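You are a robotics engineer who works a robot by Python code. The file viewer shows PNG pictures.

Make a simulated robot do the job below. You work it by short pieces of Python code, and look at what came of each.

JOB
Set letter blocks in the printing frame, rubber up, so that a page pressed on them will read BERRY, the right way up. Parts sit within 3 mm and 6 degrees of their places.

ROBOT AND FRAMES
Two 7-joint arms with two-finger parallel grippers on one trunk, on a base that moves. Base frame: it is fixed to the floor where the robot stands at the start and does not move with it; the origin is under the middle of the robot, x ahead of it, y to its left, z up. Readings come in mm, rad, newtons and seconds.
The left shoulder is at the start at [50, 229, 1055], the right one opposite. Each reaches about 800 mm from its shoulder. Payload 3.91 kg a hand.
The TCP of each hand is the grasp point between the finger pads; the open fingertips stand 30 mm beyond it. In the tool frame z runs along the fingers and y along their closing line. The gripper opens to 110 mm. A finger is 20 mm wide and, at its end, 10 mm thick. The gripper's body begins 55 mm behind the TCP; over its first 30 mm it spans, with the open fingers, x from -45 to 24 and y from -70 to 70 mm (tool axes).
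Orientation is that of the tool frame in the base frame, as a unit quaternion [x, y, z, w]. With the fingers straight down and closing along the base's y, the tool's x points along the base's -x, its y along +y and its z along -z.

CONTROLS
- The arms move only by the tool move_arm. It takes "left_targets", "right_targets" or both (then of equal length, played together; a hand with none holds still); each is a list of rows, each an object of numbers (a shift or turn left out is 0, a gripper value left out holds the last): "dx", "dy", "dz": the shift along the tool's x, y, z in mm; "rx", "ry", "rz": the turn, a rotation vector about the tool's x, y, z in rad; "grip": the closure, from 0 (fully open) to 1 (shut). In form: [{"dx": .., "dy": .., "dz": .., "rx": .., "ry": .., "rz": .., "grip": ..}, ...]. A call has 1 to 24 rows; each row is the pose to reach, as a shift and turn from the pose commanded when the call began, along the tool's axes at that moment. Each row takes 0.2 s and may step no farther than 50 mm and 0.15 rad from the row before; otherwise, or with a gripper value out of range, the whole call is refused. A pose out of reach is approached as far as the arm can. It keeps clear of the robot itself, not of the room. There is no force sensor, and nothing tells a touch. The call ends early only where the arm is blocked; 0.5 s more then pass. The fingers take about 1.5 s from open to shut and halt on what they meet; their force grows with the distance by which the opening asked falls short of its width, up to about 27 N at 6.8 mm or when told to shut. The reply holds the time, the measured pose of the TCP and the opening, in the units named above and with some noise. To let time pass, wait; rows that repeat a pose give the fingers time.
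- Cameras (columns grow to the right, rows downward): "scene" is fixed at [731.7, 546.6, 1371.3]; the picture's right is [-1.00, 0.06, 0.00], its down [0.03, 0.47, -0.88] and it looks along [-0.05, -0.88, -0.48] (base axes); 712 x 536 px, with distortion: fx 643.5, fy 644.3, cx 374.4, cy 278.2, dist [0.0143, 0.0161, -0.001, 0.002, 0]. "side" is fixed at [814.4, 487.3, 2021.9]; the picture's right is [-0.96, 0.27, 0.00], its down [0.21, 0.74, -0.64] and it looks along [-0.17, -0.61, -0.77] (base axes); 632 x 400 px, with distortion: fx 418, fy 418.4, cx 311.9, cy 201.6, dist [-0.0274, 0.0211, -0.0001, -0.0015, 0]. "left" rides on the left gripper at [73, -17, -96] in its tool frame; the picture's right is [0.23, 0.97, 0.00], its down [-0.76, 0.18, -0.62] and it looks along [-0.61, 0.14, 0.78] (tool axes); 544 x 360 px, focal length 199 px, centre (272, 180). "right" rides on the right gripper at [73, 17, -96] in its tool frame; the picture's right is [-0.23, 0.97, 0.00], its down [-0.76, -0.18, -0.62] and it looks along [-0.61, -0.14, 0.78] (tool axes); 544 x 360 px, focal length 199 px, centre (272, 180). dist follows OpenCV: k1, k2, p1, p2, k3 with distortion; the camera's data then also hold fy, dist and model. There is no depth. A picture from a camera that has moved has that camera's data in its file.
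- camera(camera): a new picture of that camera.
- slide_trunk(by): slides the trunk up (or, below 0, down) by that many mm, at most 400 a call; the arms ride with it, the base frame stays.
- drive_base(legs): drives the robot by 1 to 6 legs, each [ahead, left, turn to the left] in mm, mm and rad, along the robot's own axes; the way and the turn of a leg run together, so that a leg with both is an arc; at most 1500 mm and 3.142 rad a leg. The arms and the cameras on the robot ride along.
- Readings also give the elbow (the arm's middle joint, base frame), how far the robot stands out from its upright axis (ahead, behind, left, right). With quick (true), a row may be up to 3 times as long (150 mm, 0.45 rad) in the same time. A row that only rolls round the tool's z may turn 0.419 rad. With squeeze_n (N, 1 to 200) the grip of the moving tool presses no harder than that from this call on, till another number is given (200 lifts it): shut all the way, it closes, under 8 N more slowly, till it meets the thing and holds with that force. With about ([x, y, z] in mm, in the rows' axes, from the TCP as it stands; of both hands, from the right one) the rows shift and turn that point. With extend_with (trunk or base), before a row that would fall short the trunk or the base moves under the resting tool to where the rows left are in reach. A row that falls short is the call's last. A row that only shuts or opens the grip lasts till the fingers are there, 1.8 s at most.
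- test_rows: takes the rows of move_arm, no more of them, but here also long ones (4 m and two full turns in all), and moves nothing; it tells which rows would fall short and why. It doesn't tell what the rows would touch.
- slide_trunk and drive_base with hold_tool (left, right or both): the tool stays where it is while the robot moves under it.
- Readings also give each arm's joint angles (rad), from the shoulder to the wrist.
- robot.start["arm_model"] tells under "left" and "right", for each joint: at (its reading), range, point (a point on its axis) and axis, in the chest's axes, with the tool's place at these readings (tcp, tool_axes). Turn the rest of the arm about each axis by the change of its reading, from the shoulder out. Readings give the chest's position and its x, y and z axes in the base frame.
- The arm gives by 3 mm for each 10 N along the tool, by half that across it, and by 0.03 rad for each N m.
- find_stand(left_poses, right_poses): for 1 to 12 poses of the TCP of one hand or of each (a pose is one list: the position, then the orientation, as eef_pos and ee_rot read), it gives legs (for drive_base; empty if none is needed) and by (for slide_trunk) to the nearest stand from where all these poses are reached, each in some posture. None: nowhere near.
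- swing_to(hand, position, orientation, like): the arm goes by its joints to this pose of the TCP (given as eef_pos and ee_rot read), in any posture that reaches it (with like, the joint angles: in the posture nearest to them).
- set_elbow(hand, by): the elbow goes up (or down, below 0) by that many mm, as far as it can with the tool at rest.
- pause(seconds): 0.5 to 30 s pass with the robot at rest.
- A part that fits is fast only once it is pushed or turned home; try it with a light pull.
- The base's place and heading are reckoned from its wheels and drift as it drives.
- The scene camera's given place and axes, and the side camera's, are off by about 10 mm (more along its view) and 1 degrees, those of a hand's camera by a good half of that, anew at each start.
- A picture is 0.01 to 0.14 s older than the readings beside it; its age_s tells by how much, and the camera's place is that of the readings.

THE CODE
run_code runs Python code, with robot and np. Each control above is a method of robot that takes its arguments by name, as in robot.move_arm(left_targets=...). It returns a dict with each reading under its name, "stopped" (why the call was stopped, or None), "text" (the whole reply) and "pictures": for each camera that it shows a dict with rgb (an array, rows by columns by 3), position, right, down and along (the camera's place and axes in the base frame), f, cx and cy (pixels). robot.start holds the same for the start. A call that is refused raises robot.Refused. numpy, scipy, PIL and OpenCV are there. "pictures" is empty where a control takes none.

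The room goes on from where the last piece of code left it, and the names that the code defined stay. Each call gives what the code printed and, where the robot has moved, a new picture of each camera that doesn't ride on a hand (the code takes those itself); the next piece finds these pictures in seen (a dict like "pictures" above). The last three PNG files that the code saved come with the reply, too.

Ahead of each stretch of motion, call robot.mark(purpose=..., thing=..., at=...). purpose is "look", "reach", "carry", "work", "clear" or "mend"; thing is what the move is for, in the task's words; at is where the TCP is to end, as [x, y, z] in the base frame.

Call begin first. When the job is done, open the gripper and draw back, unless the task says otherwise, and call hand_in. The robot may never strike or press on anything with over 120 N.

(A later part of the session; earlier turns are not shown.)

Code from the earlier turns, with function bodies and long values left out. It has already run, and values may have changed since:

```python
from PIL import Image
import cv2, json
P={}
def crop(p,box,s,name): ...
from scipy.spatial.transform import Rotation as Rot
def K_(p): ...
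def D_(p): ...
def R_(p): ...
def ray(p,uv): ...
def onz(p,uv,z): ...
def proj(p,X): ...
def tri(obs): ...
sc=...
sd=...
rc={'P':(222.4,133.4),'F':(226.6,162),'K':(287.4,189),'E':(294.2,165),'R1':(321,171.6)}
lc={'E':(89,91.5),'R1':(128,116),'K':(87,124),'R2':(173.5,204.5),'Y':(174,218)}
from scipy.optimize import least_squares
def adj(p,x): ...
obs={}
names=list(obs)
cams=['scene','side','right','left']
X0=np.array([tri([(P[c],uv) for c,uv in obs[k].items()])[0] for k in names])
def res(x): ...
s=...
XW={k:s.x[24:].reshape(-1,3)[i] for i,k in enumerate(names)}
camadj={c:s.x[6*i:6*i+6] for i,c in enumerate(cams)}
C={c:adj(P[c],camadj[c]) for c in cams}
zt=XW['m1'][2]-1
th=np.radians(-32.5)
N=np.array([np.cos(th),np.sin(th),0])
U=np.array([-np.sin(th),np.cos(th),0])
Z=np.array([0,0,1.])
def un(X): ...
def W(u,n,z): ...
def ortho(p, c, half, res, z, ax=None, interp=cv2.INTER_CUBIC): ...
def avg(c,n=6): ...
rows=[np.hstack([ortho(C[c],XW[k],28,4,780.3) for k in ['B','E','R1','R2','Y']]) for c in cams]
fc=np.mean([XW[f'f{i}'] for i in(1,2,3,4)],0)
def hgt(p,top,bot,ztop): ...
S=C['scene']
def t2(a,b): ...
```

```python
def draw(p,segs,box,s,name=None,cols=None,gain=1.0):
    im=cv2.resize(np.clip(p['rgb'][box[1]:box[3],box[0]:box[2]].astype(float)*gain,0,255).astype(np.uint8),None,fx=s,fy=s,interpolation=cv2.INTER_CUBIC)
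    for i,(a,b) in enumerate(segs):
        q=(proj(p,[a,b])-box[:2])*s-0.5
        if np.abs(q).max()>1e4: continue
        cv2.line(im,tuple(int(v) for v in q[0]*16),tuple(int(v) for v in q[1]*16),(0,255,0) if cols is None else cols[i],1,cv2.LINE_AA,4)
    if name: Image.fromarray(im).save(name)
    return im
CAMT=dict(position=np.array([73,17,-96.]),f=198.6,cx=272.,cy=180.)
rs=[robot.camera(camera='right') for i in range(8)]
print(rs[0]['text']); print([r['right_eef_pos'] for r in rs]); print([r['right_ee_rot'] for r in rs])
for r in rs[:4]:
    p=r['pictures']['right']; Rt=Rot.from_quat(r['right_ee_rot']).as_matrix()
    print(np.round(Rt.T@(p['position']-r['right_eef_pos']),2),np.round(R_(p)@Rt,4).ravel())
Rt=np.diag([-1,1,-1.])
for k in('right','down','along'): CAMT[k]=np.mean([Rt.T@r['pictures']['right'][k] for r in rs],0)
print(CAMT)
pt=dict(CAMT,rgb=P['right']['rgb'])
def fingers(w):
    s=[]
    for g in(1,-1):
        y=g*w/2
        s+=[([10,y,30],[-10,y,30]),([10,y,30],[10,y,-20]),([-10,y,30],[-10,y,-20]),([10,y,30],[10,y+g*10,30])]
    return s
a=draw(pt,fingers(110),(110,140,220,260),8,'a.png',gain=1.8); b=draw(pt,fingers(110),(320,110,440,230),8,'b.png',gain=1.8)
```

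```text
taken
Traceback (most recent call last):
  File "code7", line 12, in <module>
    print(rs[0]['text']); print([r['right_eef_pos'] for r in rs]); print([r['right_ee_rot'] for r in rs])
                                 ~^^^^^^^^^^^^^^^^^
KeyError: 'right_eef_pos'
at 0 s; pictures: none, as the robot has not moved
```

```python
print(rs[0].keys()); print([r['pictures']['right']['position'] for r in rs]); print([r['pictures']['right']['along'] for r in rs])
a=np.array([-73,-17,96.]); a/=np.linalg.norm(a)
Rt=np.diag([-1,1,-1.])
for k in('right','down','along'): CAMT[k]=np.mean([Rt.T@r['pictures']['right'][k] for r in rs],0)
print(CAMT,a)
pt=dict(CAMT,rgb=P['right']['rgb'])
def fingers(w):
    s=[]
    for g in(1,-1):
        y=g*w/2
        s+=[([10,y,30],[-10,y,30]),([10,y,30],[10,y,-20]),([-10,y,30],[-10,y,-20]),([10,y,30],[10,y+g*10,30])]
    return s
a=draw(pt,fingers(110),(110,140,220,260),8,'a.png',gain=1.8); b=draw(pt,fingers(110),(320,110,440,230),8,'b.png',gain=1.8)
print([m for m in dir(robot) if not m.startswith('_')])
```

```text
dict_keys(['stopped', 'text', 'taken', 'pictures'])
[array([ 244.6, -387.6, 1189.8]), array([ 244.6, -387.6, 1189.8]), array([ 244.6, -387.6, 1189.8]), array([ 244.6, -387.6, 1189.8]), array([ 244.6, -387.6, 1189.8]), array([ 244.6, -387.6, 1189.8]), array([ 244.6, -387.6, 1189.8]), array([ 244.6, -387.6, 1189.8])]
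[array([ 0.6068, -0.1408, -0.7822]), array([ 0.6068, -0.1408, -0.7822]), array([ 0.6068, -0.1408, -0.7822]), array([ 0.6068, -0.1408, -0.7822]), array([ 0.6068, -0.1408, -0.7822]), array([ 0.6068, -0.1408, -0.7822]), array([ 0.6068, -0.1408, -0.7822]), array([ 0.6068, -0.1408, -0.7822])]
{'position': array([ 73.,  17., -96.]), 'f': 198.6, 'cx': 272.0, 'cy': 180.0, 'right': array([-2.261e-01,  9.741e-01, -1.000e-04]), 'down': array([-0.7621, -0.1768, -0.6229]), 'along': array([-0.6068, -0.1408,  0.7822])} [-0.59936824 -0.1395789   0.78821028]
['Refused', 'start']
at 0 s; pictures: a.png, b.png
```

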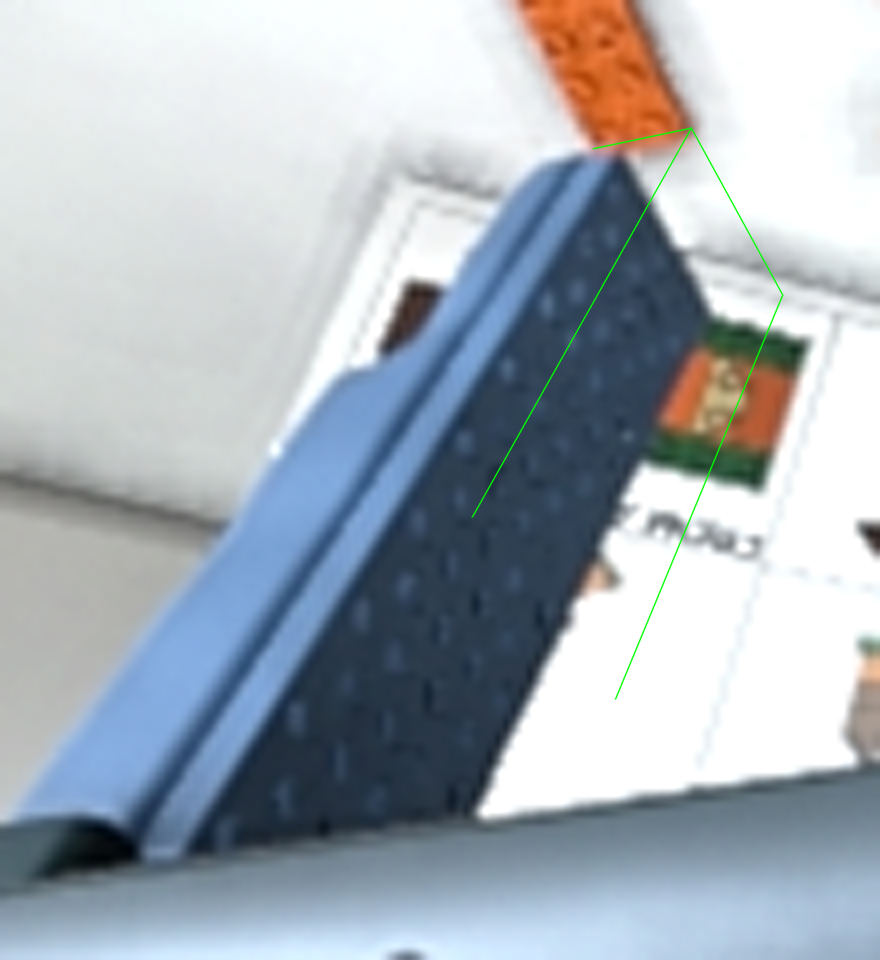

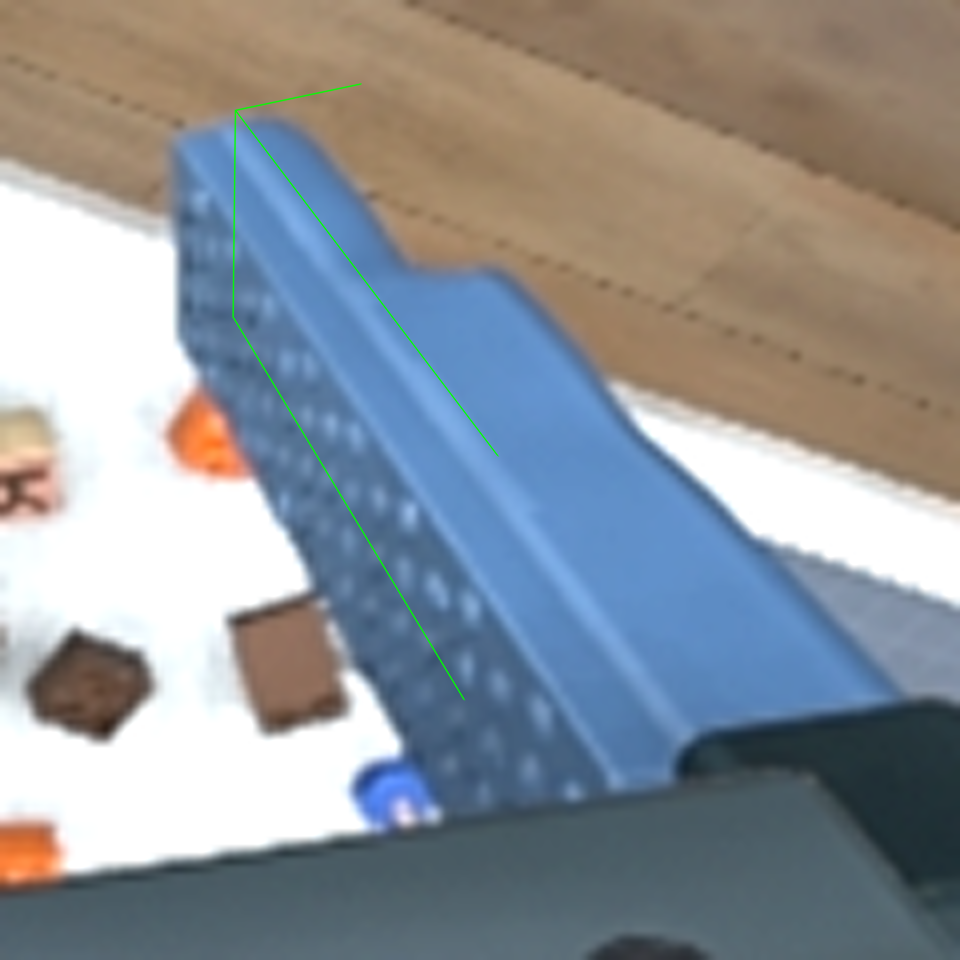

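```python
fp=[([10,-55,30],(188.1,159.4)),([-10,-55,30],(199,179.4)),([10,55,30],(341.6,127.5)),([-10,55,30],(342.5,152.5))]
fl=[((10,-55),(133.4,246.2)),((-10,-55),(169.8,241.9)),((10,55),(396.5,208.1)),((-10,55),(375,213.1))]
def ldist(c,a,b,uv):
    q=proj(c,[a,b]); d=q[1]-q[0]; d/=np.linalg.norm(d); return (np.array(uv)-q[0])@np.array([-d[1],d[0]])
def r_(x):
    c=adj(CAMT,x); r=[]
    for X,uv in fp: r+=list((proj(c,[np.sign(X[0])*x[6],X[1],X[2]])[0]-uv)/.5)
    for (a,b),uv in fl: r.append(ldist(c,[np.sign(a)*x[6],b,30],[np.sign(a)*x[6],b,-30],uv)/.4)
    return np.r_[r,x[:3]/4,x[3:6]/.008,(x[6]-10)/.5]
s=least_squares(r_,np.r_[np.zeros(6),10]); print(np.round(s.x,4),np.round(s.fun,1)); hx=s.x[:6].copy()

def Rpsi(psi,tilt=0):
    # psi: direction of the tool's x (camera side), deg CCW from N; tilt: about tool y
    a=th+np.radians(psi); x=np.array([np.cos(a),np.sin(a),0]); z=-Z
    return np.column_stack([x,np.cross(z,x),z])@Rot.from_rotvec([0,np.radians(tilt),0]).as_matrix()
def row(p0,R0,p,Rm,g=None,rv=None):
    d=R0.T@(p-p0); rv=Rot.from_matrix(R0.T@Rm).as_rotvec() if rv is None else rv
    r=dict(dx=d[0],dy=d[1],dz=d[2],rx=rv[0],ry=rv[1],rz=rv[2])
    if g is not None: r['grip']=g
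    return {k:float(v) for k,v in r.items()}
Rd=np.diag([-1,1,-1.]); Rz=lambda a:Rot.from_rotvec([0,0,a]).as_matrix()
pr0=np.array([317.3,-405.2,1095.8]); pl0=np.array([413.6,-52,1096.])
def rel(stand,u,n,z,psi): return np.array([n-stand[1],u-stand[0],z]),Rz(-th)@Rpsi(psi)
SB=(500,310); SF=(-100,300); SY=(330,310)
seq=[(SB,500,838,900,275),(SB,500,838,800,275),(SB,400,700,900,240),(SF,-550,655,900,160),(SF,-765,655,850,90),(SF,-765,655,800,90),(SF,-400,655,900,160),(SF,-47,655,880,240),(SF,-47,655,800,240),(SF,-47,655,880,240),(SF,25,650,880,320),(SF,25,650,800,393),(SF,-300,650,900,270),(SF,-550,655,900,160),(SF,-705,655,800,90),(SY,100,700,900,130),(SY,257,889,900,160),(SY,257,889,800,160)]
rr=[row(pr0,Rd,*rel(*q)) for q in seq]
ll=[row(pl0,Rd,np.array([330,330,1096.]),Rd)]*len(rr)
t=robot.test_rows(left_targets=ll[:10],right_targets=rr[:10]); print(t['text'])
t=robot.test_rows(left_targets=ll[7:],right_targets=rr[7:]); print(t['text'])
```

```text
[-1.4157e+00  5.2573e+00  2.6121e+00 -1.2000e-03  6.9000e-03 -4.5000e-03
  9.5870e+00] [-0.9 -0.3  0.6  0.   0.6  0.  -0.7 -0.1 -0.1  0.5 -0.4  0.6 -0.4  1.3
  0.7 -0.2  0.9 -0.6 -0.8]
right hand would fall short: row 1, 2, 3, 8, 9, 10 (row 1: joint 1, 2 at its end (1 is at the shoulder); short by 157.0 mm and 0.524 rad; another posture of the arm reaches the last pose; with extend_with the robot looks for a place from which the rows are in reach)
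right hand would fall short: row 1, 2, 3, 4, 5, 6, 10, 11 (row 1: joint 1, 2 at its end (1 is at the shoulder); short by 154.0 mm and 0.314 rad; another posture of the arm reaches the last pose; with extend_with the robot looks for a place from which the rows are in reach)
at 0 s; pictures: scene, side
```

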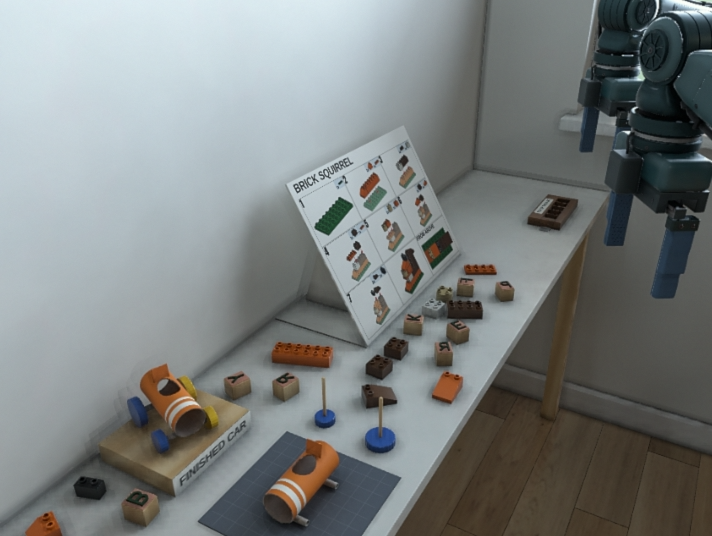

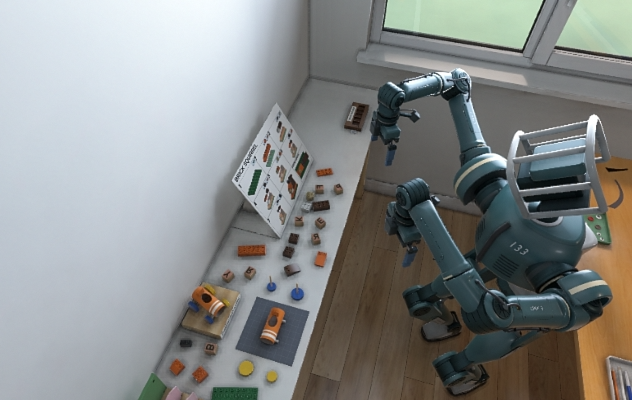

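```python
AM=robot.start['arm_model']
def fk(q,h='right'):
    m=AM[h]; Rm=np.eye(3); t=np.zeros(3); pts=[]
    for i in range(7):
        p=np.array(m['point'][i]); a=np.array(m['axis'][i]); a=a/np.linalg.norm(a)
        pts.append(Rm@p+t)
        Ri=Rot.from_rotvec(a*(q[i]-m['at'][i])).as_matrix()
        t=Rm@(p-Ri@p)+t; Rm=Rm@Ri
    return Rm@np.array(m['tcp'])+t, Rm@np.array(m['tool_axes']).T, np.array(pts)
def ik(p,Rm,q0,h='right',elz=None,cz=1055.,w=1.):
    lim=np.array(AM[h]['range'])
    def r(q):
        a,b,pts=fk(q,h)
        return np.r_[a+[0,0,cz]-p,300*Rot.from_matrix(b.T@Rm).as_rotvec(),w*(q-q0),0 if elz is None else .1*(pts[3,2]-elz)]
    s=least_squares(r,np.clip(q0,lim[:,0]+.02,lim[:,1]-.02),bounds=(lim[:,0]+.01,lim[:,1]-.01)); return s.x,np.linalg.norm(s.fun[:6])
np.set_printoptions(suppress=True,linewidth=160,precision=3)
for elz in(-100,0,80):
  print('elbow z',elz)
  q=np.array([1.5,.3,-1.3,1.2,1.6,-1.6,0.])
  for s_ in seq:
    q,e=ik(*rel(*s_),q,elz=elz); print(s_,np.round(q,2),round(e,1),np.round(fk(q)[2][3]))
```

```text
elbow z -100
((500, 310), 500, 838, 900, 275) [ 1.27  0.   -0.92  1.17  0.99 -2.   -0.72] 0.3 [ 350. -214.  -79.]
((500, 310), 500, 838, 800, 275) [ 1.22  0.08 -1.2   1.15  1.1  -1.72 -0.69] 0.0 [ 344. -235. -100.]
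((500, 310), 400, 700, 900, 240) [ 1.22  0.51 -1.05  1.99  1.41 -2.    0.32] 0.2 [ 316. -365.  -86.]
((-100, 300), -550, 655, 900, 160) [ 0.22  1.26  0.12  1.94  1.39 -2.    0.7 ] 0.2 [  90. -525.  -86.]
((-100, 300), -765, 655, 850, 90) [ 0.35  1.18  0.19  1.16  0.98 -1.89  1.09] 0.0 [ 107. -518. -100.]
((-100, 300), -765, 655, 800, 90) [ 0.23  1.21  0.1   1.13  1.1  -1.72  1.12] 0.0 [  94. -520. -100.]
((-100, 300), -400, 655, 900, 160) [ 0.82  1.11 -0.56  2.19  1.49 -2.    1.25] 0.2 [ 169. -502.  -88.]
((-100, 300), -47, 655, 880, 240) [ 1.22  0.05 -1.19  1.78  1.27 -1.98  0.55] 0.0 [ 344. -225. -100.]
((-100, 300), -47, 655, 800, 240) [ 1.23  0.12 -1.45  1.76  1.25 -1.71  0.55] 0.0 [ 344. -245. -100.]
((-100, 300), -47, 655, 880, 240) [ 1.22  0.05 -1.19  1.78  1.27 -1.98  0.55] 0.0 [ 344. -225. -100.]
((-100, 300), 25, 650, 880, 320) [ 1.21 -0.19 -1.18  1.55  1.17 -1.99 -0.86] 0.0 [ 334. -152. -100.]
((-100, 300), 25, 650, 800, 393) [ 1.23 -0.12 -1.45  1.53  1.22 -1.71 -2.12] 0.0 [ 339. -173. -100.]
((-100, 300), -300, 650, 900, 270) [ 1.09  0.86 -0.89  2.23  1.5  -2.   -0.32] 0.2 [ 245. -454.  -88.]
((-100, 300), -550, 655, 900, 160) [ 0.22  1.26  0.12  1.94  1.39 -2.    0.7 ] 0.2 [  90. -525.  -86.]
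((-100, 300), -705, 655, 800, 90) [-0.01  1.23  0.22  1.42  1.2  -1.71  1.35] 0.0 [  68. -522. -100.]
((330, 310), 100, 700, 900, 130) [ 1.07  0.89 -0.85  2.09  1.45 -2.    1.93] 0.2 [ 239. -460.  -87.]
((330, 310), 257, 889, 900, 160) [ 1.27  0.06 -0.78  1.02  0.85 -2.    1.02] 0.3 [ 351. -234.  -77.]
((330, 310), 257, 889, 800, 160) [ 1.21  0.14 -1.06  0.99  1.02 -1.72  1.06] 0.0 [ 343. -256. -101.]
elbow z 0
((500, 310), 500, 838, 900, 275) [ 1.56  0.12 -1.43  1.17  1.51 -1.69 -0.62] 0.0 [ 360. -247.    0.]
((500, 310), 500, 838, 800, 275) [ 1.58  0.1  -1.83  1.15  1.69 -1.35 -0.63] 0.0 [ 360. -241.   -0.]
((500, 310), 400, 700, 900, 240) [ 1.56  0.61 -1.45  1.99  1.61 -1.68  0.34] 0.0 [ 316. -389.    0.]
((-100, 300), -550, 655, 900, 160) [ 1.56  1.57 -1.45  1.94  1.61 -1.68  0.72] 0.0 [  70. -539.    2.]
((-100, 300), -765, 655, 850, 90) [ 1.54  1.53 -1.6   1.16  1.59 -1.52  1.2 ] 0.0 [  83. -538.   -1.]
((-100, 300), -765, 655, 800, 90) [ 1.67  1.5  -1.91  1.13  1.68 -1.35  1.19] 0.0 [  90. -537.   -3.]
((-100, 300), -400, 655, 900, 160) [ 1.55  1.29 -1.42  2.19  1.64 -1.68  1.25] 0.0 [ 155. -522.    1.]
((-100, 300), -47, 655, 880, 240) [ 1.57  0.12 -1.52  1.78  1.58 -1.62  0.61] 0.0 [ 360. -247.   -0.]
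((-100, 300), -47, 655, 800, 240) [ 1.58  0.1  -1.79  1.76  1.54 -1.36  0.61] 0.0 [ 360. -241.   -0.]
((-100, 300), -47, 655, 880, 240) [ 1.57  0.12 -1.52  1.78  1.58 -1.62  0.61] 0.0 [ 360. -247.    0.]
((-100, 300), 25, 650, 880, 320) [ 1.57 -0.11 -1.52  1.55  1.57 -1.62 -0.79] 0.0 [ 356. -175.    0.]
((-100, 300), 25, 650, 800, 393) [ 1.58 -0.13 -1.79  1.53  1.59 -1.35 -2.06] 0.0 [ 355. -169.   -0.]
((-100, 300), -300, 650, 900, 270) [ 1.56  0.99 -1.42  2.23  1.65 -1.68 -0.32] 0.0 [ 238. -477.    0.]
((-100, 300), -550, 655, 900, 160) [ 1.55  1.57 -1.44  1.94  1.61 -1.68  0.72] 0.0 [  70. -539.    2.]
((-100, 300), -705, 655, 800, 90) [ 1.36  1.58 -1.57  1.42  1.6  -1.36  1.41] 0.0 [  68. -539.   -4.]
((330, 310), 100, 700, 900, 130) [ 1.56  1.02 -1.43  2.09  1.63 -1.68  1.95] 0.0 [ 230. -482.    0.]
((330, 310), 257, 889, 900, 160) [ 1.56  0.21 -1.42  1.01  1.48 -1.69  1.15] 0.0 [ 357. -273.    0.]
((330, 310), 257, 889, 800, 160) [ 1.59  0.18 -1.86  0.99  1.74 -1.34  1.14] 0.0 [ 358. -267.   -1.]
elbow z 80
((500, 310), 500, 838, 900, 275) [ 1.85  0.09 -1.92  1.17  1.96 -1.4  -0.67] 0.0 [ 350. -238.   79.]
((500, 310), 500, 838, 800, 275) [ 1.88 -0.07 -2.38  1.15  2.29 -1.03 -0.78] 0.0 [ 348. -193.   79.]
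((500, 310), 400, 700, 900, 240) [ 1.89  0.59 -1.82  1.99  1.79 -1.4   0.3 ] 0.0 [ 306. -385.   81.]
((-100, 300), -550, 655, 900, 160) [ 2.66  1.56 -2.56  1.93  1.62 -1.67  0.72] 1.4 [  71. -539.    5.]
((-100, 300), -765, 655, 850, 90) [ 2.41  1.49 -2.56  1.15  1.68 -1.46  1.19] 0.9 [  86. -537.   15.]
((-100, 300), -765, 655, 800, 90) [ 2.21  1.46 -2.56  1.13  1.78 -1.29  1.18] 0.6 [  96. -536.   14.]
((-100, 300), -400, 655, 900, 160) [ 2.37  1.2  -2.35  2.19  1.78 -1.41  1.21] 0.0 [ 147. -513.   80.]
((-100, 300), -47, 655, 880, 240) [ 1.85  0.1  -1.79  1.78  1.81 -1.34  0.57] 0.0 [ 350. -240.   80.]
((-100, 300), -47, 655, 800, 240) [ 1.86 -0.   -2.06  1.76  1.8  -1.05  0.58] 0.0 [ 350. -210.   80.]
((-100, 300), -47, 655, 880, 240) [ 1.85  0.1  -1.79  1.78  1.81 -1.34  0.57] 0.0 [ 350. -240.   80.]
((-100, 300), 25, 650, 880, 320) [ 1.85 -0.13 -1.79  1.55  1.86 -1.33 -0.83] 0.0 [ 344. -169.   80.]
((-100, 300), 25, 650, 800, 393) [ 1.87 -0.24 -2.07  1.53  1.94 -1.04 -2.13] 0.0 [ 336. -138.   79.]
((-100, 300), -300, 650, 900, 270) [ 2.03  0.95 -1.96  2.23  1.78 -1.41 -0.36] 0.0 [ 228. -471.   80.]
((-100, 300), -550, 655, 900, 160) [ 2.66  1.56 -2.56  1.93  1.62 -1.67  0.72] 1.4 [  71. -539.    5.]
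((-100, 300), -705, 655, 800, 90) [ 2.35  1.57 -2.56  1.42  1.6  -1.37  1.41] 1.2 [  70. -539.   -4.]
((330, 310), 100, 700, 900, 130) [ 2.05  0.97 -2.02  2.09  1.78 -1.4   1.91] 0.0 [ 222. -475.   80.]
((330, 310), 257, 889, 900, 160) [ 1.86  0.16 -2.03  1.01  2.04 -1.39  1.09] 0.0 [ 349. -261.   80.]
((330, 310), 257, 889, 800, 160) [ 1.87 -0.02 -2.56  0.99  2.49 -1.03  0.94] 0.1 [ 351. -210.   75.]
at 0 s; pictures: none, as the robot has not moved
```

```python
last=dict(robot.start)
def show(r):
    global last
    last=r
    print('t',r['time_s'],'stopped',r['stopped'])
    p=np.array(r['right_eef_pos']); Rm=Rot.from_quat(r['right_ee_rot']).as_matrix()
    print(' R un',np.round(un(p),1),'psi',round(psi_of(Rm),2),'zaxis',np.round(un(Rm[:,2]),4),'w',r['right_width'],'q',r['right_joint angles'],'elbow',np.round(un(np.array(r['right_elbow']))))
    b=r['robot x, y, heading']; print(' base un',np.round(un(np.array([b[0],b[1],0]))[:2]),'head',b[2],'chest z',r['chest position'][2],'L',np.round(un(np.array(r['left_eef_pos']))))
def psi_of(Rm): return np.degrees(np.arctan2(Rm[:,0]@U,Rm[:,0]@N))%360
def leg_to(u,n,head=th):
    b=last['robot x, y, heading']; d=(Rz(-b[2])@(W(u,n,0)-[b[0],b[1],0]))[:2]; t=head-b[2]
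    if abs(t)<.02: return [float(d[0]),float(d[1]),0.]
    V=np.array([[np.sin(t),-(1-np.cos(t))],[1-np.cos(t),np.sin(t)]])/t
    a=np.linalg.solve(V,d); return [float(a[0]),float(a[1]),float(t)]
L=lambda v:[round(float(x),1) for x in v]
last['robot x, y, heading']=[0,0,0]
robot.mark(purpose='reach',thing='letter block B',at=L(W(500,838,800)))
lg=leg_to(*SB); print(lg)
r=robot.drive_base(legs=[lg]); print(r['text']); show(r)
pB0=robot.camera(camera='right')['pictures']['right']; crop(pB0,(0,0,544,360),2,'a.png')
pB0l=robot.camera(camera='left')['pictures']['left']; crop(pB0l,(0,0,544,360),2,'b.png')
```

```text
[443.45115393398675, 398.6002521718299, -0.5672320068981571]
time_s: 4.1
left_eef_pos: [820.8, -24.7, 1095.8]
left_ee_rot: [0.289, 0.957, -0.001, 0.0]
left_width: 109.8
left_joint angles: [1.939, 0.021, -1.288, 1.276, -1.279, 1.939, -1.778]
left_elbow: [908.4, 241.5, 1171.7]
right_eef_pos: [545.8, -265.6, 1096.7]
right_ee_rot: [0.289, 0.957, 0.0, 0.0]
right_width: 110.0
right_joint angles: [0.178, 2.073, 0.236, 1.869, 2.185, -1.791, 0.382]
right_elbow: [264.2, -188.4, 1209.2]
trunk travel left (down, up): [-275.0, 228.0]
robot x, y, heading: [508.0, 243.4, -0.589]
stands out: [458.0, 295.0, 295.0, 569.0]
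chest position: [504.7, 246.0, 1054.9]
chest axes: [[0.8329, -0.5535, 0.0002], [0.5535, 0.8329, 0.0], [-0.0002, 0.0001, 1.0]]
t 4.1 stopped None
 R un [  69.3  603.  1096.7] psi 178.89 zaxis [ 0.  0. -1.] w 110.0 q [0.178, 2.073, 0.236, 1.869, 2.185, -1.791, 0.382] elbow [ -17.  324. 1209.]
 base un [478. 298.] head -0.589 chest z 1054.9 L [ 420.  706. 1096.]
at 4 s; pictures: scene, side, a.png, b.png
```

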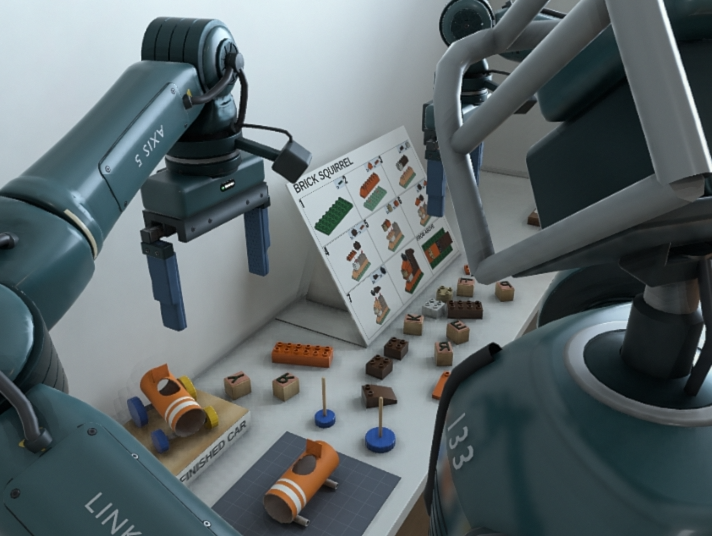

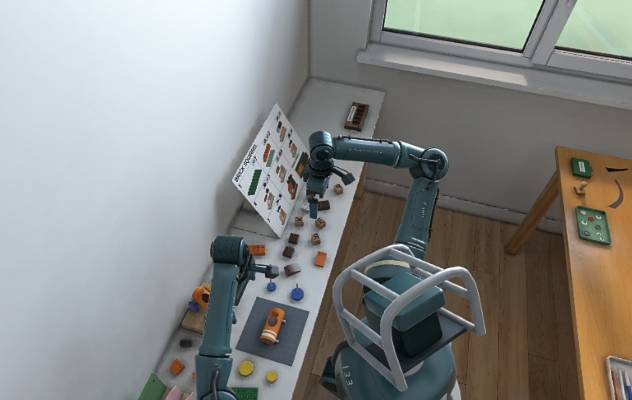

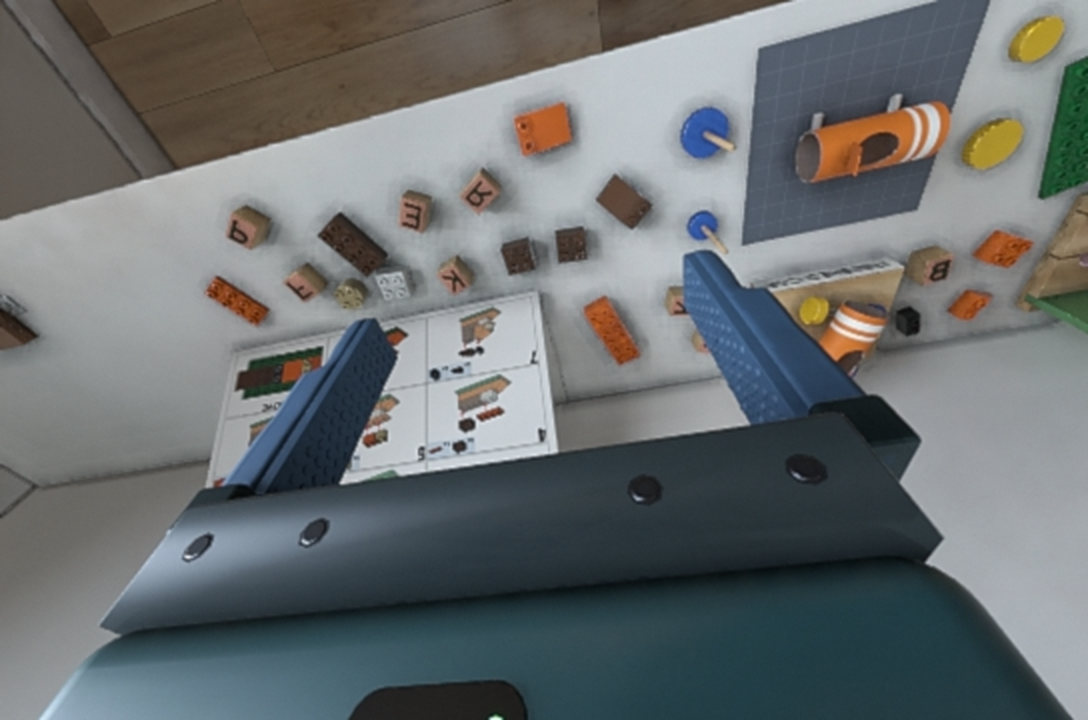

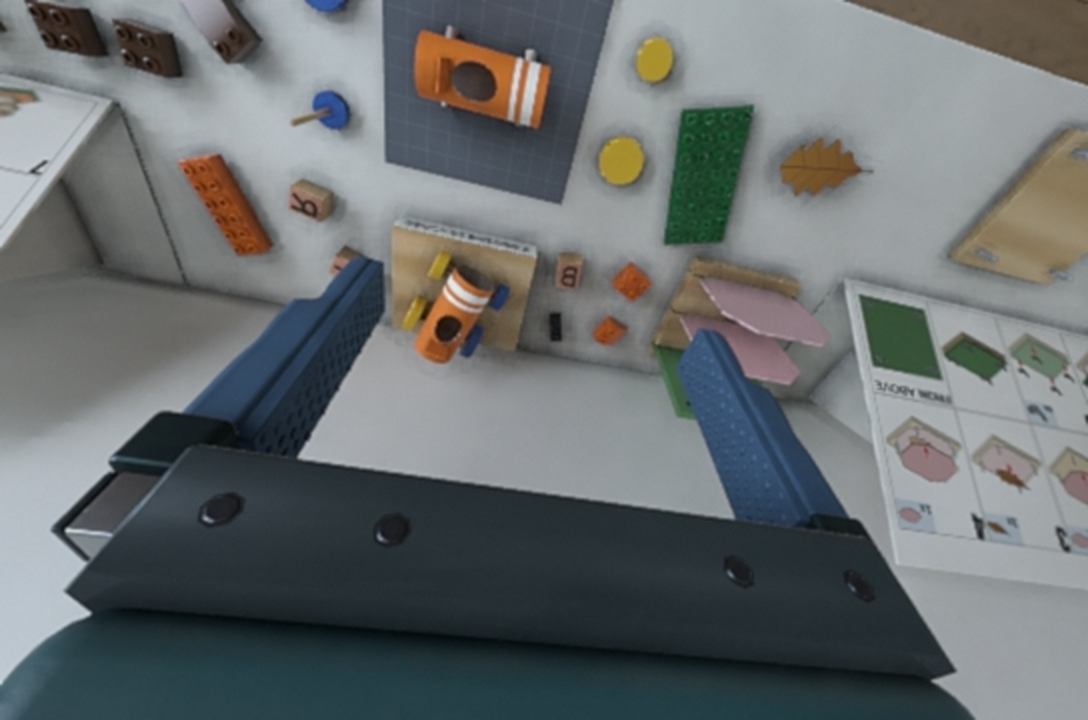

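```python
# orthonormal nominal hand camera
al=np.array([-0.6064,-0.1407,0.7826]); al/=np.linalg.norm(al); rt=np.array([al[1],-al[0],0]); rt/=np.linalg.norm(rt)
CAMT.update(along=al,right=rt,down=np.cross(al,rt)); print(CAMT)
def toolpose(p):
    Rt=R_(p).T@R_(CAMT); u_,_,v_=np.linalg.svd(Rt); Rt=u_@v_
    return np.array(p['position'])-Rt@CAMT['position'],Rt
def hc(p,x=None,pose=None):
    c=adj(CAMT,hx if x is None else x); t,Rt=toolpose(p) if pose is None else pose
    q=dict(p); q['position']=t+Rt@c['position']
    for k in('right','down','along'): q[k]=Rt@c[k]
    return q
s=least_squares(r_,np.r_[np.zeros(6),10]); hx=s.x[:6].copy(); print(s.x)
c=hc(pB0)
for k,uv in {'P':(241/2,231/2),'F':(300/2,288/2),'K':(453/2,282/2),'E':(413/2,215/2),'R1':(481/2,194/2),'B':(938/2,269/2)}.items():
    print(k,np.round(un(onz(c,uv,780)),1),np.round(un(XW[k]),1),np.round(un(onz(hc(P['right']),rc[k],780)),1) if k in rc else '')
for k,uv in {'m1':(743/2,245/2),'m2':(758/2,48/2),'m4':(918/2,209/2)}.items(): print(k,np.round(un(onz(c,uv,754)),1),np.round(un(XW[k]),1))
print('left cam B',np.round(un(onz(adj(pB0l,np.zeros(6)),(284,138.5),780)),1))
def torob(p,Rm):
    b=last['robot x, y, heading']; return Rz(-b[2])@(p-[b[0],b[1],0]),Rz(-b[2])@Rm
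def fromrob(p):
    b=last['robot x, y, heading']; return Rz(b[2])@p+[b[0],b[1],0]
q1,e=ik(*torob(W(470,800,930),Rpsi(275)),np.array([1.5,.3,-1.3,1.2,1.6,-1.6,0.]),elz=-20); print(q1,e)
q0=np.array(last['right_joint angles'])
for s_ in np.linspace(0,1,11):
    a,b,pts=fk(q0+(q1-q0)*s_); print(np.round(un(fromrob(a+[0,0,1055]))),np.round(b[:,2],2),np.round(un(fromrob(pts[3]+[0,0,1055]))))
```

```text
{'position': array([ 73.,  17., -96.]), 'f': 198.6, 'cx': 272.0, 'cy': 180.0, 'right': array([-0.226,  0.974,  0.   ]), 'down': array([-0.762, -0.177, -0.623]), 'along': array([-0.606, -0.141,  0.783])}
[-1.419  5.252  2.605 -0.001  0.006 -0.004  9.587]
P [-253.9  600.9  780. ] [-230.3  632.4  779.6] [-229.4  628.1  780. ]
F [-234.4  674.2  780. ] [-206.2  703.1  780.3] [-205.4  698.9  780. ]
K [-60.7 709.5 780. ] [-31.  732.2 780.4] [-33.  729.2 780. ]
E [-71.8 629.1 780. ] [-47.3 654.6 780.4] [-47.  651.5 780. ]
R1 [  2.4 626.5 780. ] [ 25.5 650.2 780.4] [ 24.7 647.1 780. ]
B [468.2 824.4 780. ] [499.8 837.5 780.3] 
m1 [267.1 756.8 754. ] [296.8 771.2 757.1]
m2 [269.3 576.  754. ] [296.7 591.3 757.3]
m4 [446.9 760.3 754. ] [477.2 770.3 756.9]
left cam B [472.1 828.1 780. ]
[ 1.485  0.121 -1.221  1.285  1.386 -1.869 -0.559] 0.004285582547486369
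[  66.  606. 1096.] [-0. -0. -1.] [ -21.  329. 1209.]
[  33.  614. 1063.] [ 0.04  0.15 -0.99] [ -46.  326. 1152.]
[  19.  631. 1020.] [ 0.06  0.28 -0.96] [ -60.  340. 1094.]
[ 29. 658. 975.] [ 0.05  0.39 -0.92] [ -61.  368. 1041.]
[ 61. 693. 936.] [ 0.    0.47 -0.88] [-50. 410. 997.]
[113. 729. 908.] [-0.06  0.51 -0.86] [-26. 459. 967.]
[179. 763. 894.] [-0.12  0.49 -0.86] [  9. 512. 953.]
[254. 787. 891.] [-0.17  0.43 -0.89] [ 53. 562. 955.]
[331. 802. 899.] [-0.18  0.32 -0.93] [105. 605. 972.]
[404. 805. 913.] [-0.12  0.17 -0.98] [ 162.  636. 1000.]
[470. 800. 930.] [ 0.  0. -1.] [ 223.  652. 1035.]
at 4 s; pictures: none, as the robot has not moved
```

```python
from scipy.interpolate import PchipInterpolator
cmd={}
def sync(h='right'):
    Rm=Rot.from_quat(last[h+'_ee_rot']).as_matrix()
    cmd[h]=dict(p=np.array(last[h+'_eef_pos'],float),psi=psi_of(Rm),tilt=0.)
def plan(wps,h='right',v=42.,wv=.135,ease=2.,g0=None,g1=None,gspan=(0,1),nmin=1):
    # wps: list of (p,psi[,tilt]); psi is unwrapped with respect to cmd
    c=cmd[h]; Q=np.array([np.r_[c['p'],c['psi'],c['tilt']]]+[np.r_[w[0],w[1],w[2] if len(w)>2 else 0] for w in wps])
    def cost(D): return np.maximum(np.linalg.norm(D[:,:3],axis=1)/v,np.radians(np.linalg.norm(D[:,3:],axis=1))/wv)
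    s=np.r_[0,np.cumsum(cost(np.diff(Q,axis=0))+1e-6)]
    F=PchipInterpolator(s,Q); ss=np.linspace(0,s[-1],600); D=F(ss); a=np.r_[0,np.cumsum(cost(np.diff(D,axis=0))+1e-9)]
    n=max(nmin,int(np.ceil(a[-1]+ease*.75)))
    sp=np.minimum(1,np.minimum(np.arange(n)+1,(n-np.arange(n))*.8)/(ease+.5)) if ease else np.ones(n)
    while sp.sum()<a[-1]:
        n+=1; sp=np.minimum(1,np.minimum(np.arange(n)+1,(n-np.arange(n))*.8)/(ease+.5))
    T=F(np.interp(np.cumsum(sp)/sp.sum()*a[-1],a,ss)); T[-1]=Q[-1]
    R0=Rpsi(c['psi'],c['tilt']); rows=[]; prev=np.zeros(3)
    for i,t in enumerate(T):
        rv=Rot.from_matrix(R0.T@Rpsi(t[3],t[4])).as_rotvec(); an=np.linalg.norm(rv)
        if an>1e-6:
            alt=rv*(1-2*np.pi/an)
            if np.linalg.norm(alt-prev)<np.linalg.norm(rv-prev): rv=alt
        prev=rv; g=None
        if g1 is not None:
            f=np.clip(((i+1)/n-gspan[0])/(gspan[1]-gspan[0]),0,1); g=g1 if g0 is None else g0+(g1-g0)*f
        rows.append(row(c['p'],R0,t[:3],None,g,rv))
    return rows,Q[-1]
def go(wps,h='right',test=False,extra=None,kw={},**k):
    rows,e=plan(wps,h,**k)
    if extra: rows+= [dict(rows[-1],**x) for x in extra]
    assert len(rows)<=24,len(rows)
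    t=robot.test_rows(**{h+'_targets':rows})
    if test or 'short' in t['text']: print(len(rows),'rows;',t['text']); return None
    r=robot.move_arm(**{h+'_targets':rows},**kw); show(r)
    if r['stopped']: print(r['text']); sync(h)
    else: cmd[h]=dict(p=e[:3],psi=e[3],tilt=e[4])
    return r
def pic(): return robot.camera(camera='right')['pictures']['right']
G=lambda w:1-w/110
sync('left'); pl=fromrob(np.array([340,350,1096.]))
go([(pl,cmd['left']['psi'])],'left',test=True)
```

```text
12 rows; every row is in reach
at 4 s; pictures: scene, side
```

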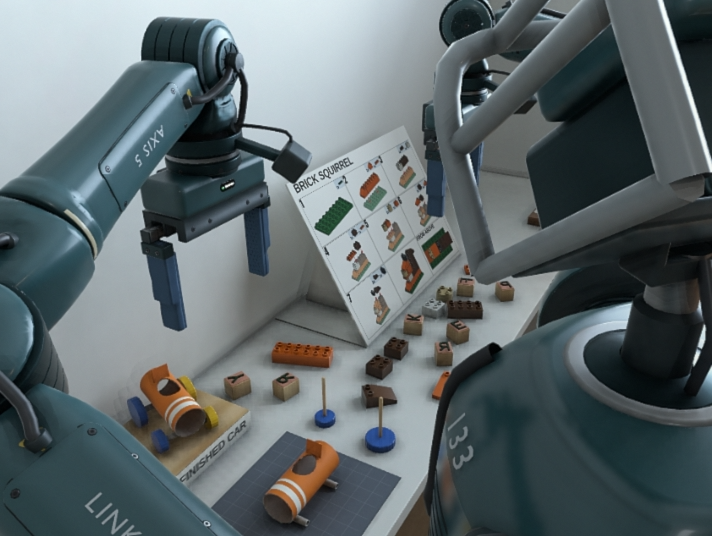

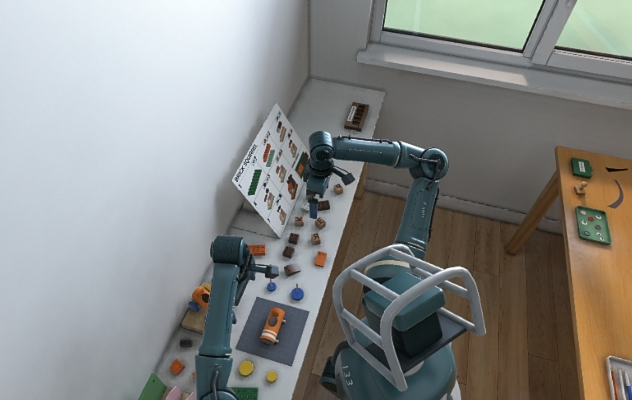

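```python
robot.mark(purpose='clear',thing='left hand, out of the way to letter block B',at=L(pl))
r=go([(pl,cmd['left']['psi'])],'left'); print(r['left_elbow'],r['left_joint angles'])
pA=W(462,815,960); psiA=276.
q1,e=ik(*torob(pA,Rpsi(psiA)),np.array([1.5,.3,-1.3,1.2,1.6,-1.6,0.]),elz=10); print(q1,e)
robot.mark(purpose='reach',thing='letter block B',at=L(W(470,825,800)))
r=robot.swing_to(hand='right',position=L(pA),orientation=[float(x) for x in Rot.from_matrix(Rpsi(psiA)).as_quat()],like=[float(x) for x in q1]); show(r)
cmd['right']=dict(p=pA,psi=psiA,tilt=0.)
pB1=pic(); crop(pB1,(0,0,544,360),2,'a.png')
t,Rt=toolpose(pB1); print(un(t),psi_of(Rt),un(Rt[:,2]))
```

```text
t 6.9 stopped None
 R un [  69.5  603.5 1097. ] psi 178.89 zaxis [ 0.  0. -1.] w 110.0 q [0.178, 2.073, 0.234, 1.871, 2.185, -1.789, 0.384] elbow [ -21.  327. 1211.]
 base un [478. 298.] head -0.589 chest z 1055.7 L [ 821.  646. 1096.]
[898.5, 601.0, 1149.7] [2.461, 1.216, -1.841, 1.878, -1.089, 2.011, -2.412]
[ 1.584  0.119 -1.261  1.195  1.466 -1.864 -0.635] 0.004974923705179629
t 11.9 stopped None
 R un [461.1 815.3 960.4] psi 275.84 zaxis [-0.001 -0.003 -1.   ] w 110.0 q [1.564, 0.113, -1.236, 1.178, 1.435, -1.878, -0.649] elbow [ 228.  650. 1064.]
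 base un [478. 298.] head -0.589 chest z 1058.1 L [ 820.  646. 1096.]
[461.387 816.125 959.903] 275.74719029862206 [ 0.002 -0.001 -1.   ]
at 12 s; pictures: scene, side, a.png
```

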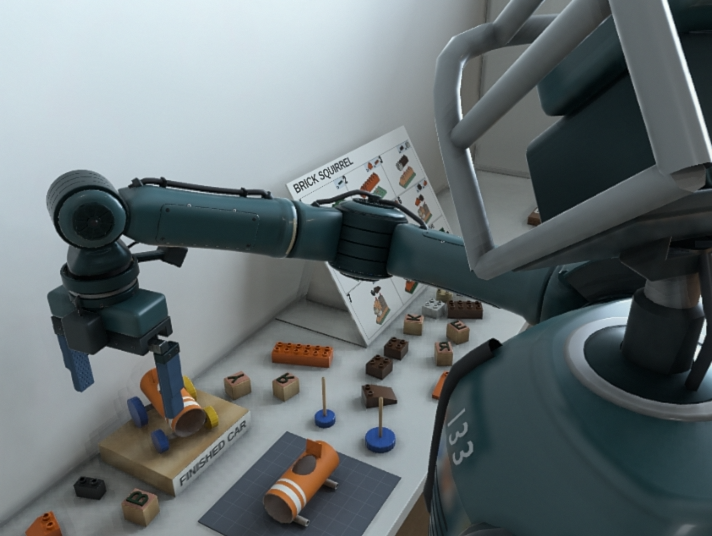

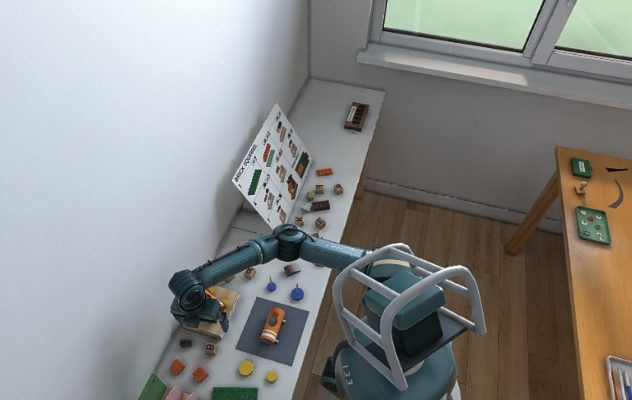

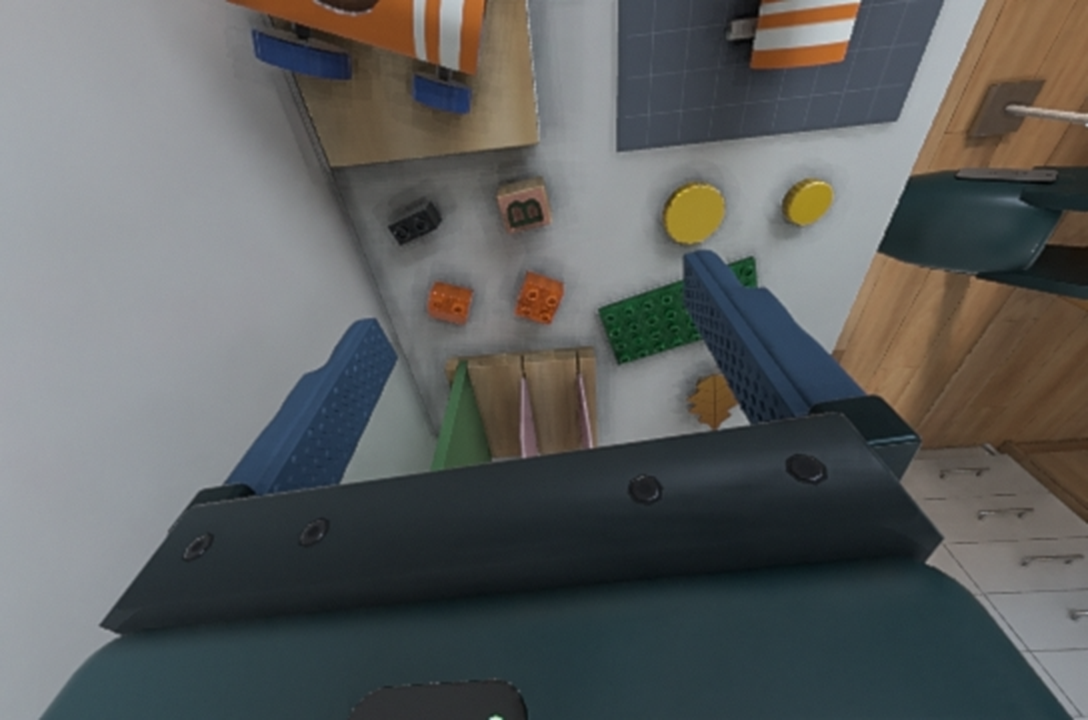

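```python
pB1=avg('right',4)
c0,c1=hc(pB0),hc(pB1)
for k,a,b in [('B',(938/2,269/2),(525/2,211/2)),('m4',(918/2,209/2),(616/2,151.5/2)),('y1',(996/2,144/2),(696/2,215/2)),('y2',(1040/2,39/2),(812/2,204/2)),('plfl',(905/2,266/2),(537/2,144/2)),('green',(1039/2,199/2),(598/2,311/2))]:
    X,e=tri([(c0,a),(c1,b)]); print(k,np.round(un(X),1),e)
crop(pB1,(235,80,290,125),16,'a.png')
Image.fromarray(ortho(c1,W(470,825,0),30,12,779)).save('b.png')
```

```text
B [472.2 825.6 777. ] [array([ 0.8, -0.5]), array([-0.9, -0.8])]
m4 [448.2 759.9 753.6] [array([ 0.6, -0.4]), array([-0.5, -0.6])]
y1 [494.  705.1 763.4] [array([ 1.4, -0.7]), array([-0.8, -1. ])]
y2 [495.8 624.8 763.6] [array([ 2.2, -1.1]), array([-0.9, -1.3])]
plfl [433.  811.6 779.2] [array([ 0.4, -0.3]), array([-0.6, -0.5])]
green [569.5 778.  755.5] [array([ 2.1, -0.8]), array([-1. , -1.3])]
at 12 s; pictures: a.png, b.png
```

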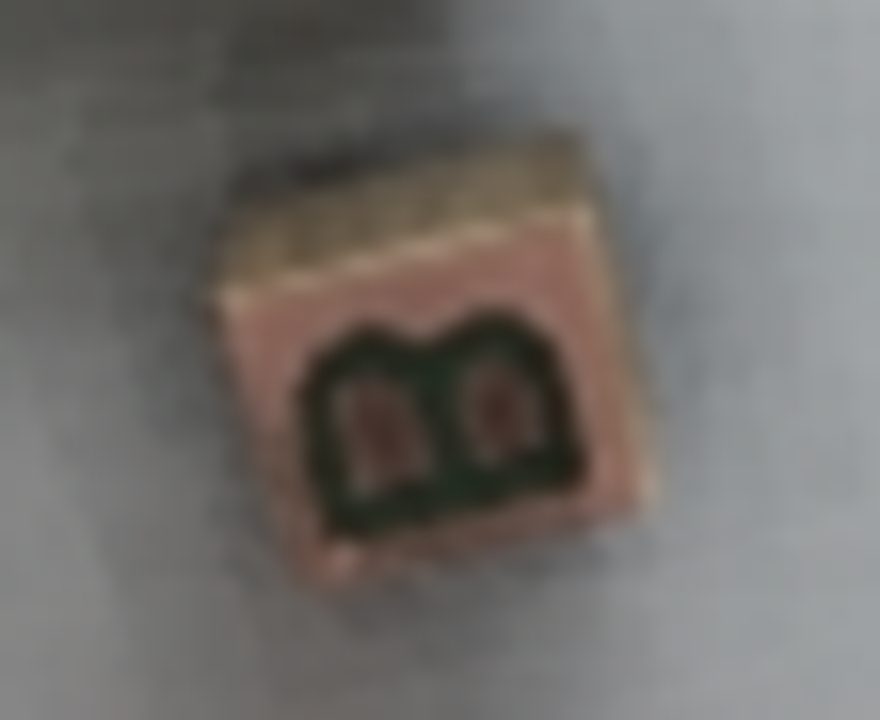

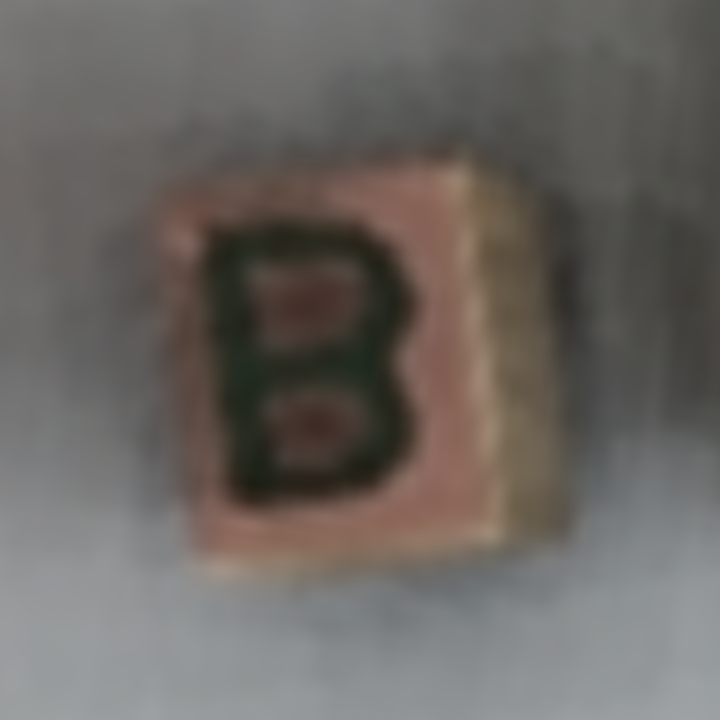

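```python
r=go([(W(471.5,825,848),276.5)],g0=0,g1=G(52),nmin=5)
pB2=avg('right',4); wB2=r['right_width']; crop(pB2,(0,0,544,360),2,'a.png'); crop(pB2,(220,80,330,190),8,'b.png')
t,Rt=toolpose(pB2); print(un(t),psi_of(Rt),un(Rt[:,2]))
```

```text
t 13.3 stopped None
 R un [472.8 825.5 848. ] psi 276.51 zaxis [ 0.001  0.003 -1.   ] w 51.8 q [1.438, 0.106, -1.41, 1.147, 1.388, -1.648, -0.682] elbow [ 234.  648. 1019.]
 base un [478. 298.] head -0.589 chest z 1056.1 L [ 820.  646. 1096.]
[471.013 824.969 847.62 ] 276.39640474478085 [-0.     0.003 -1.   ]
at 13 s; pictures: scene, side, a.png, b.png
```

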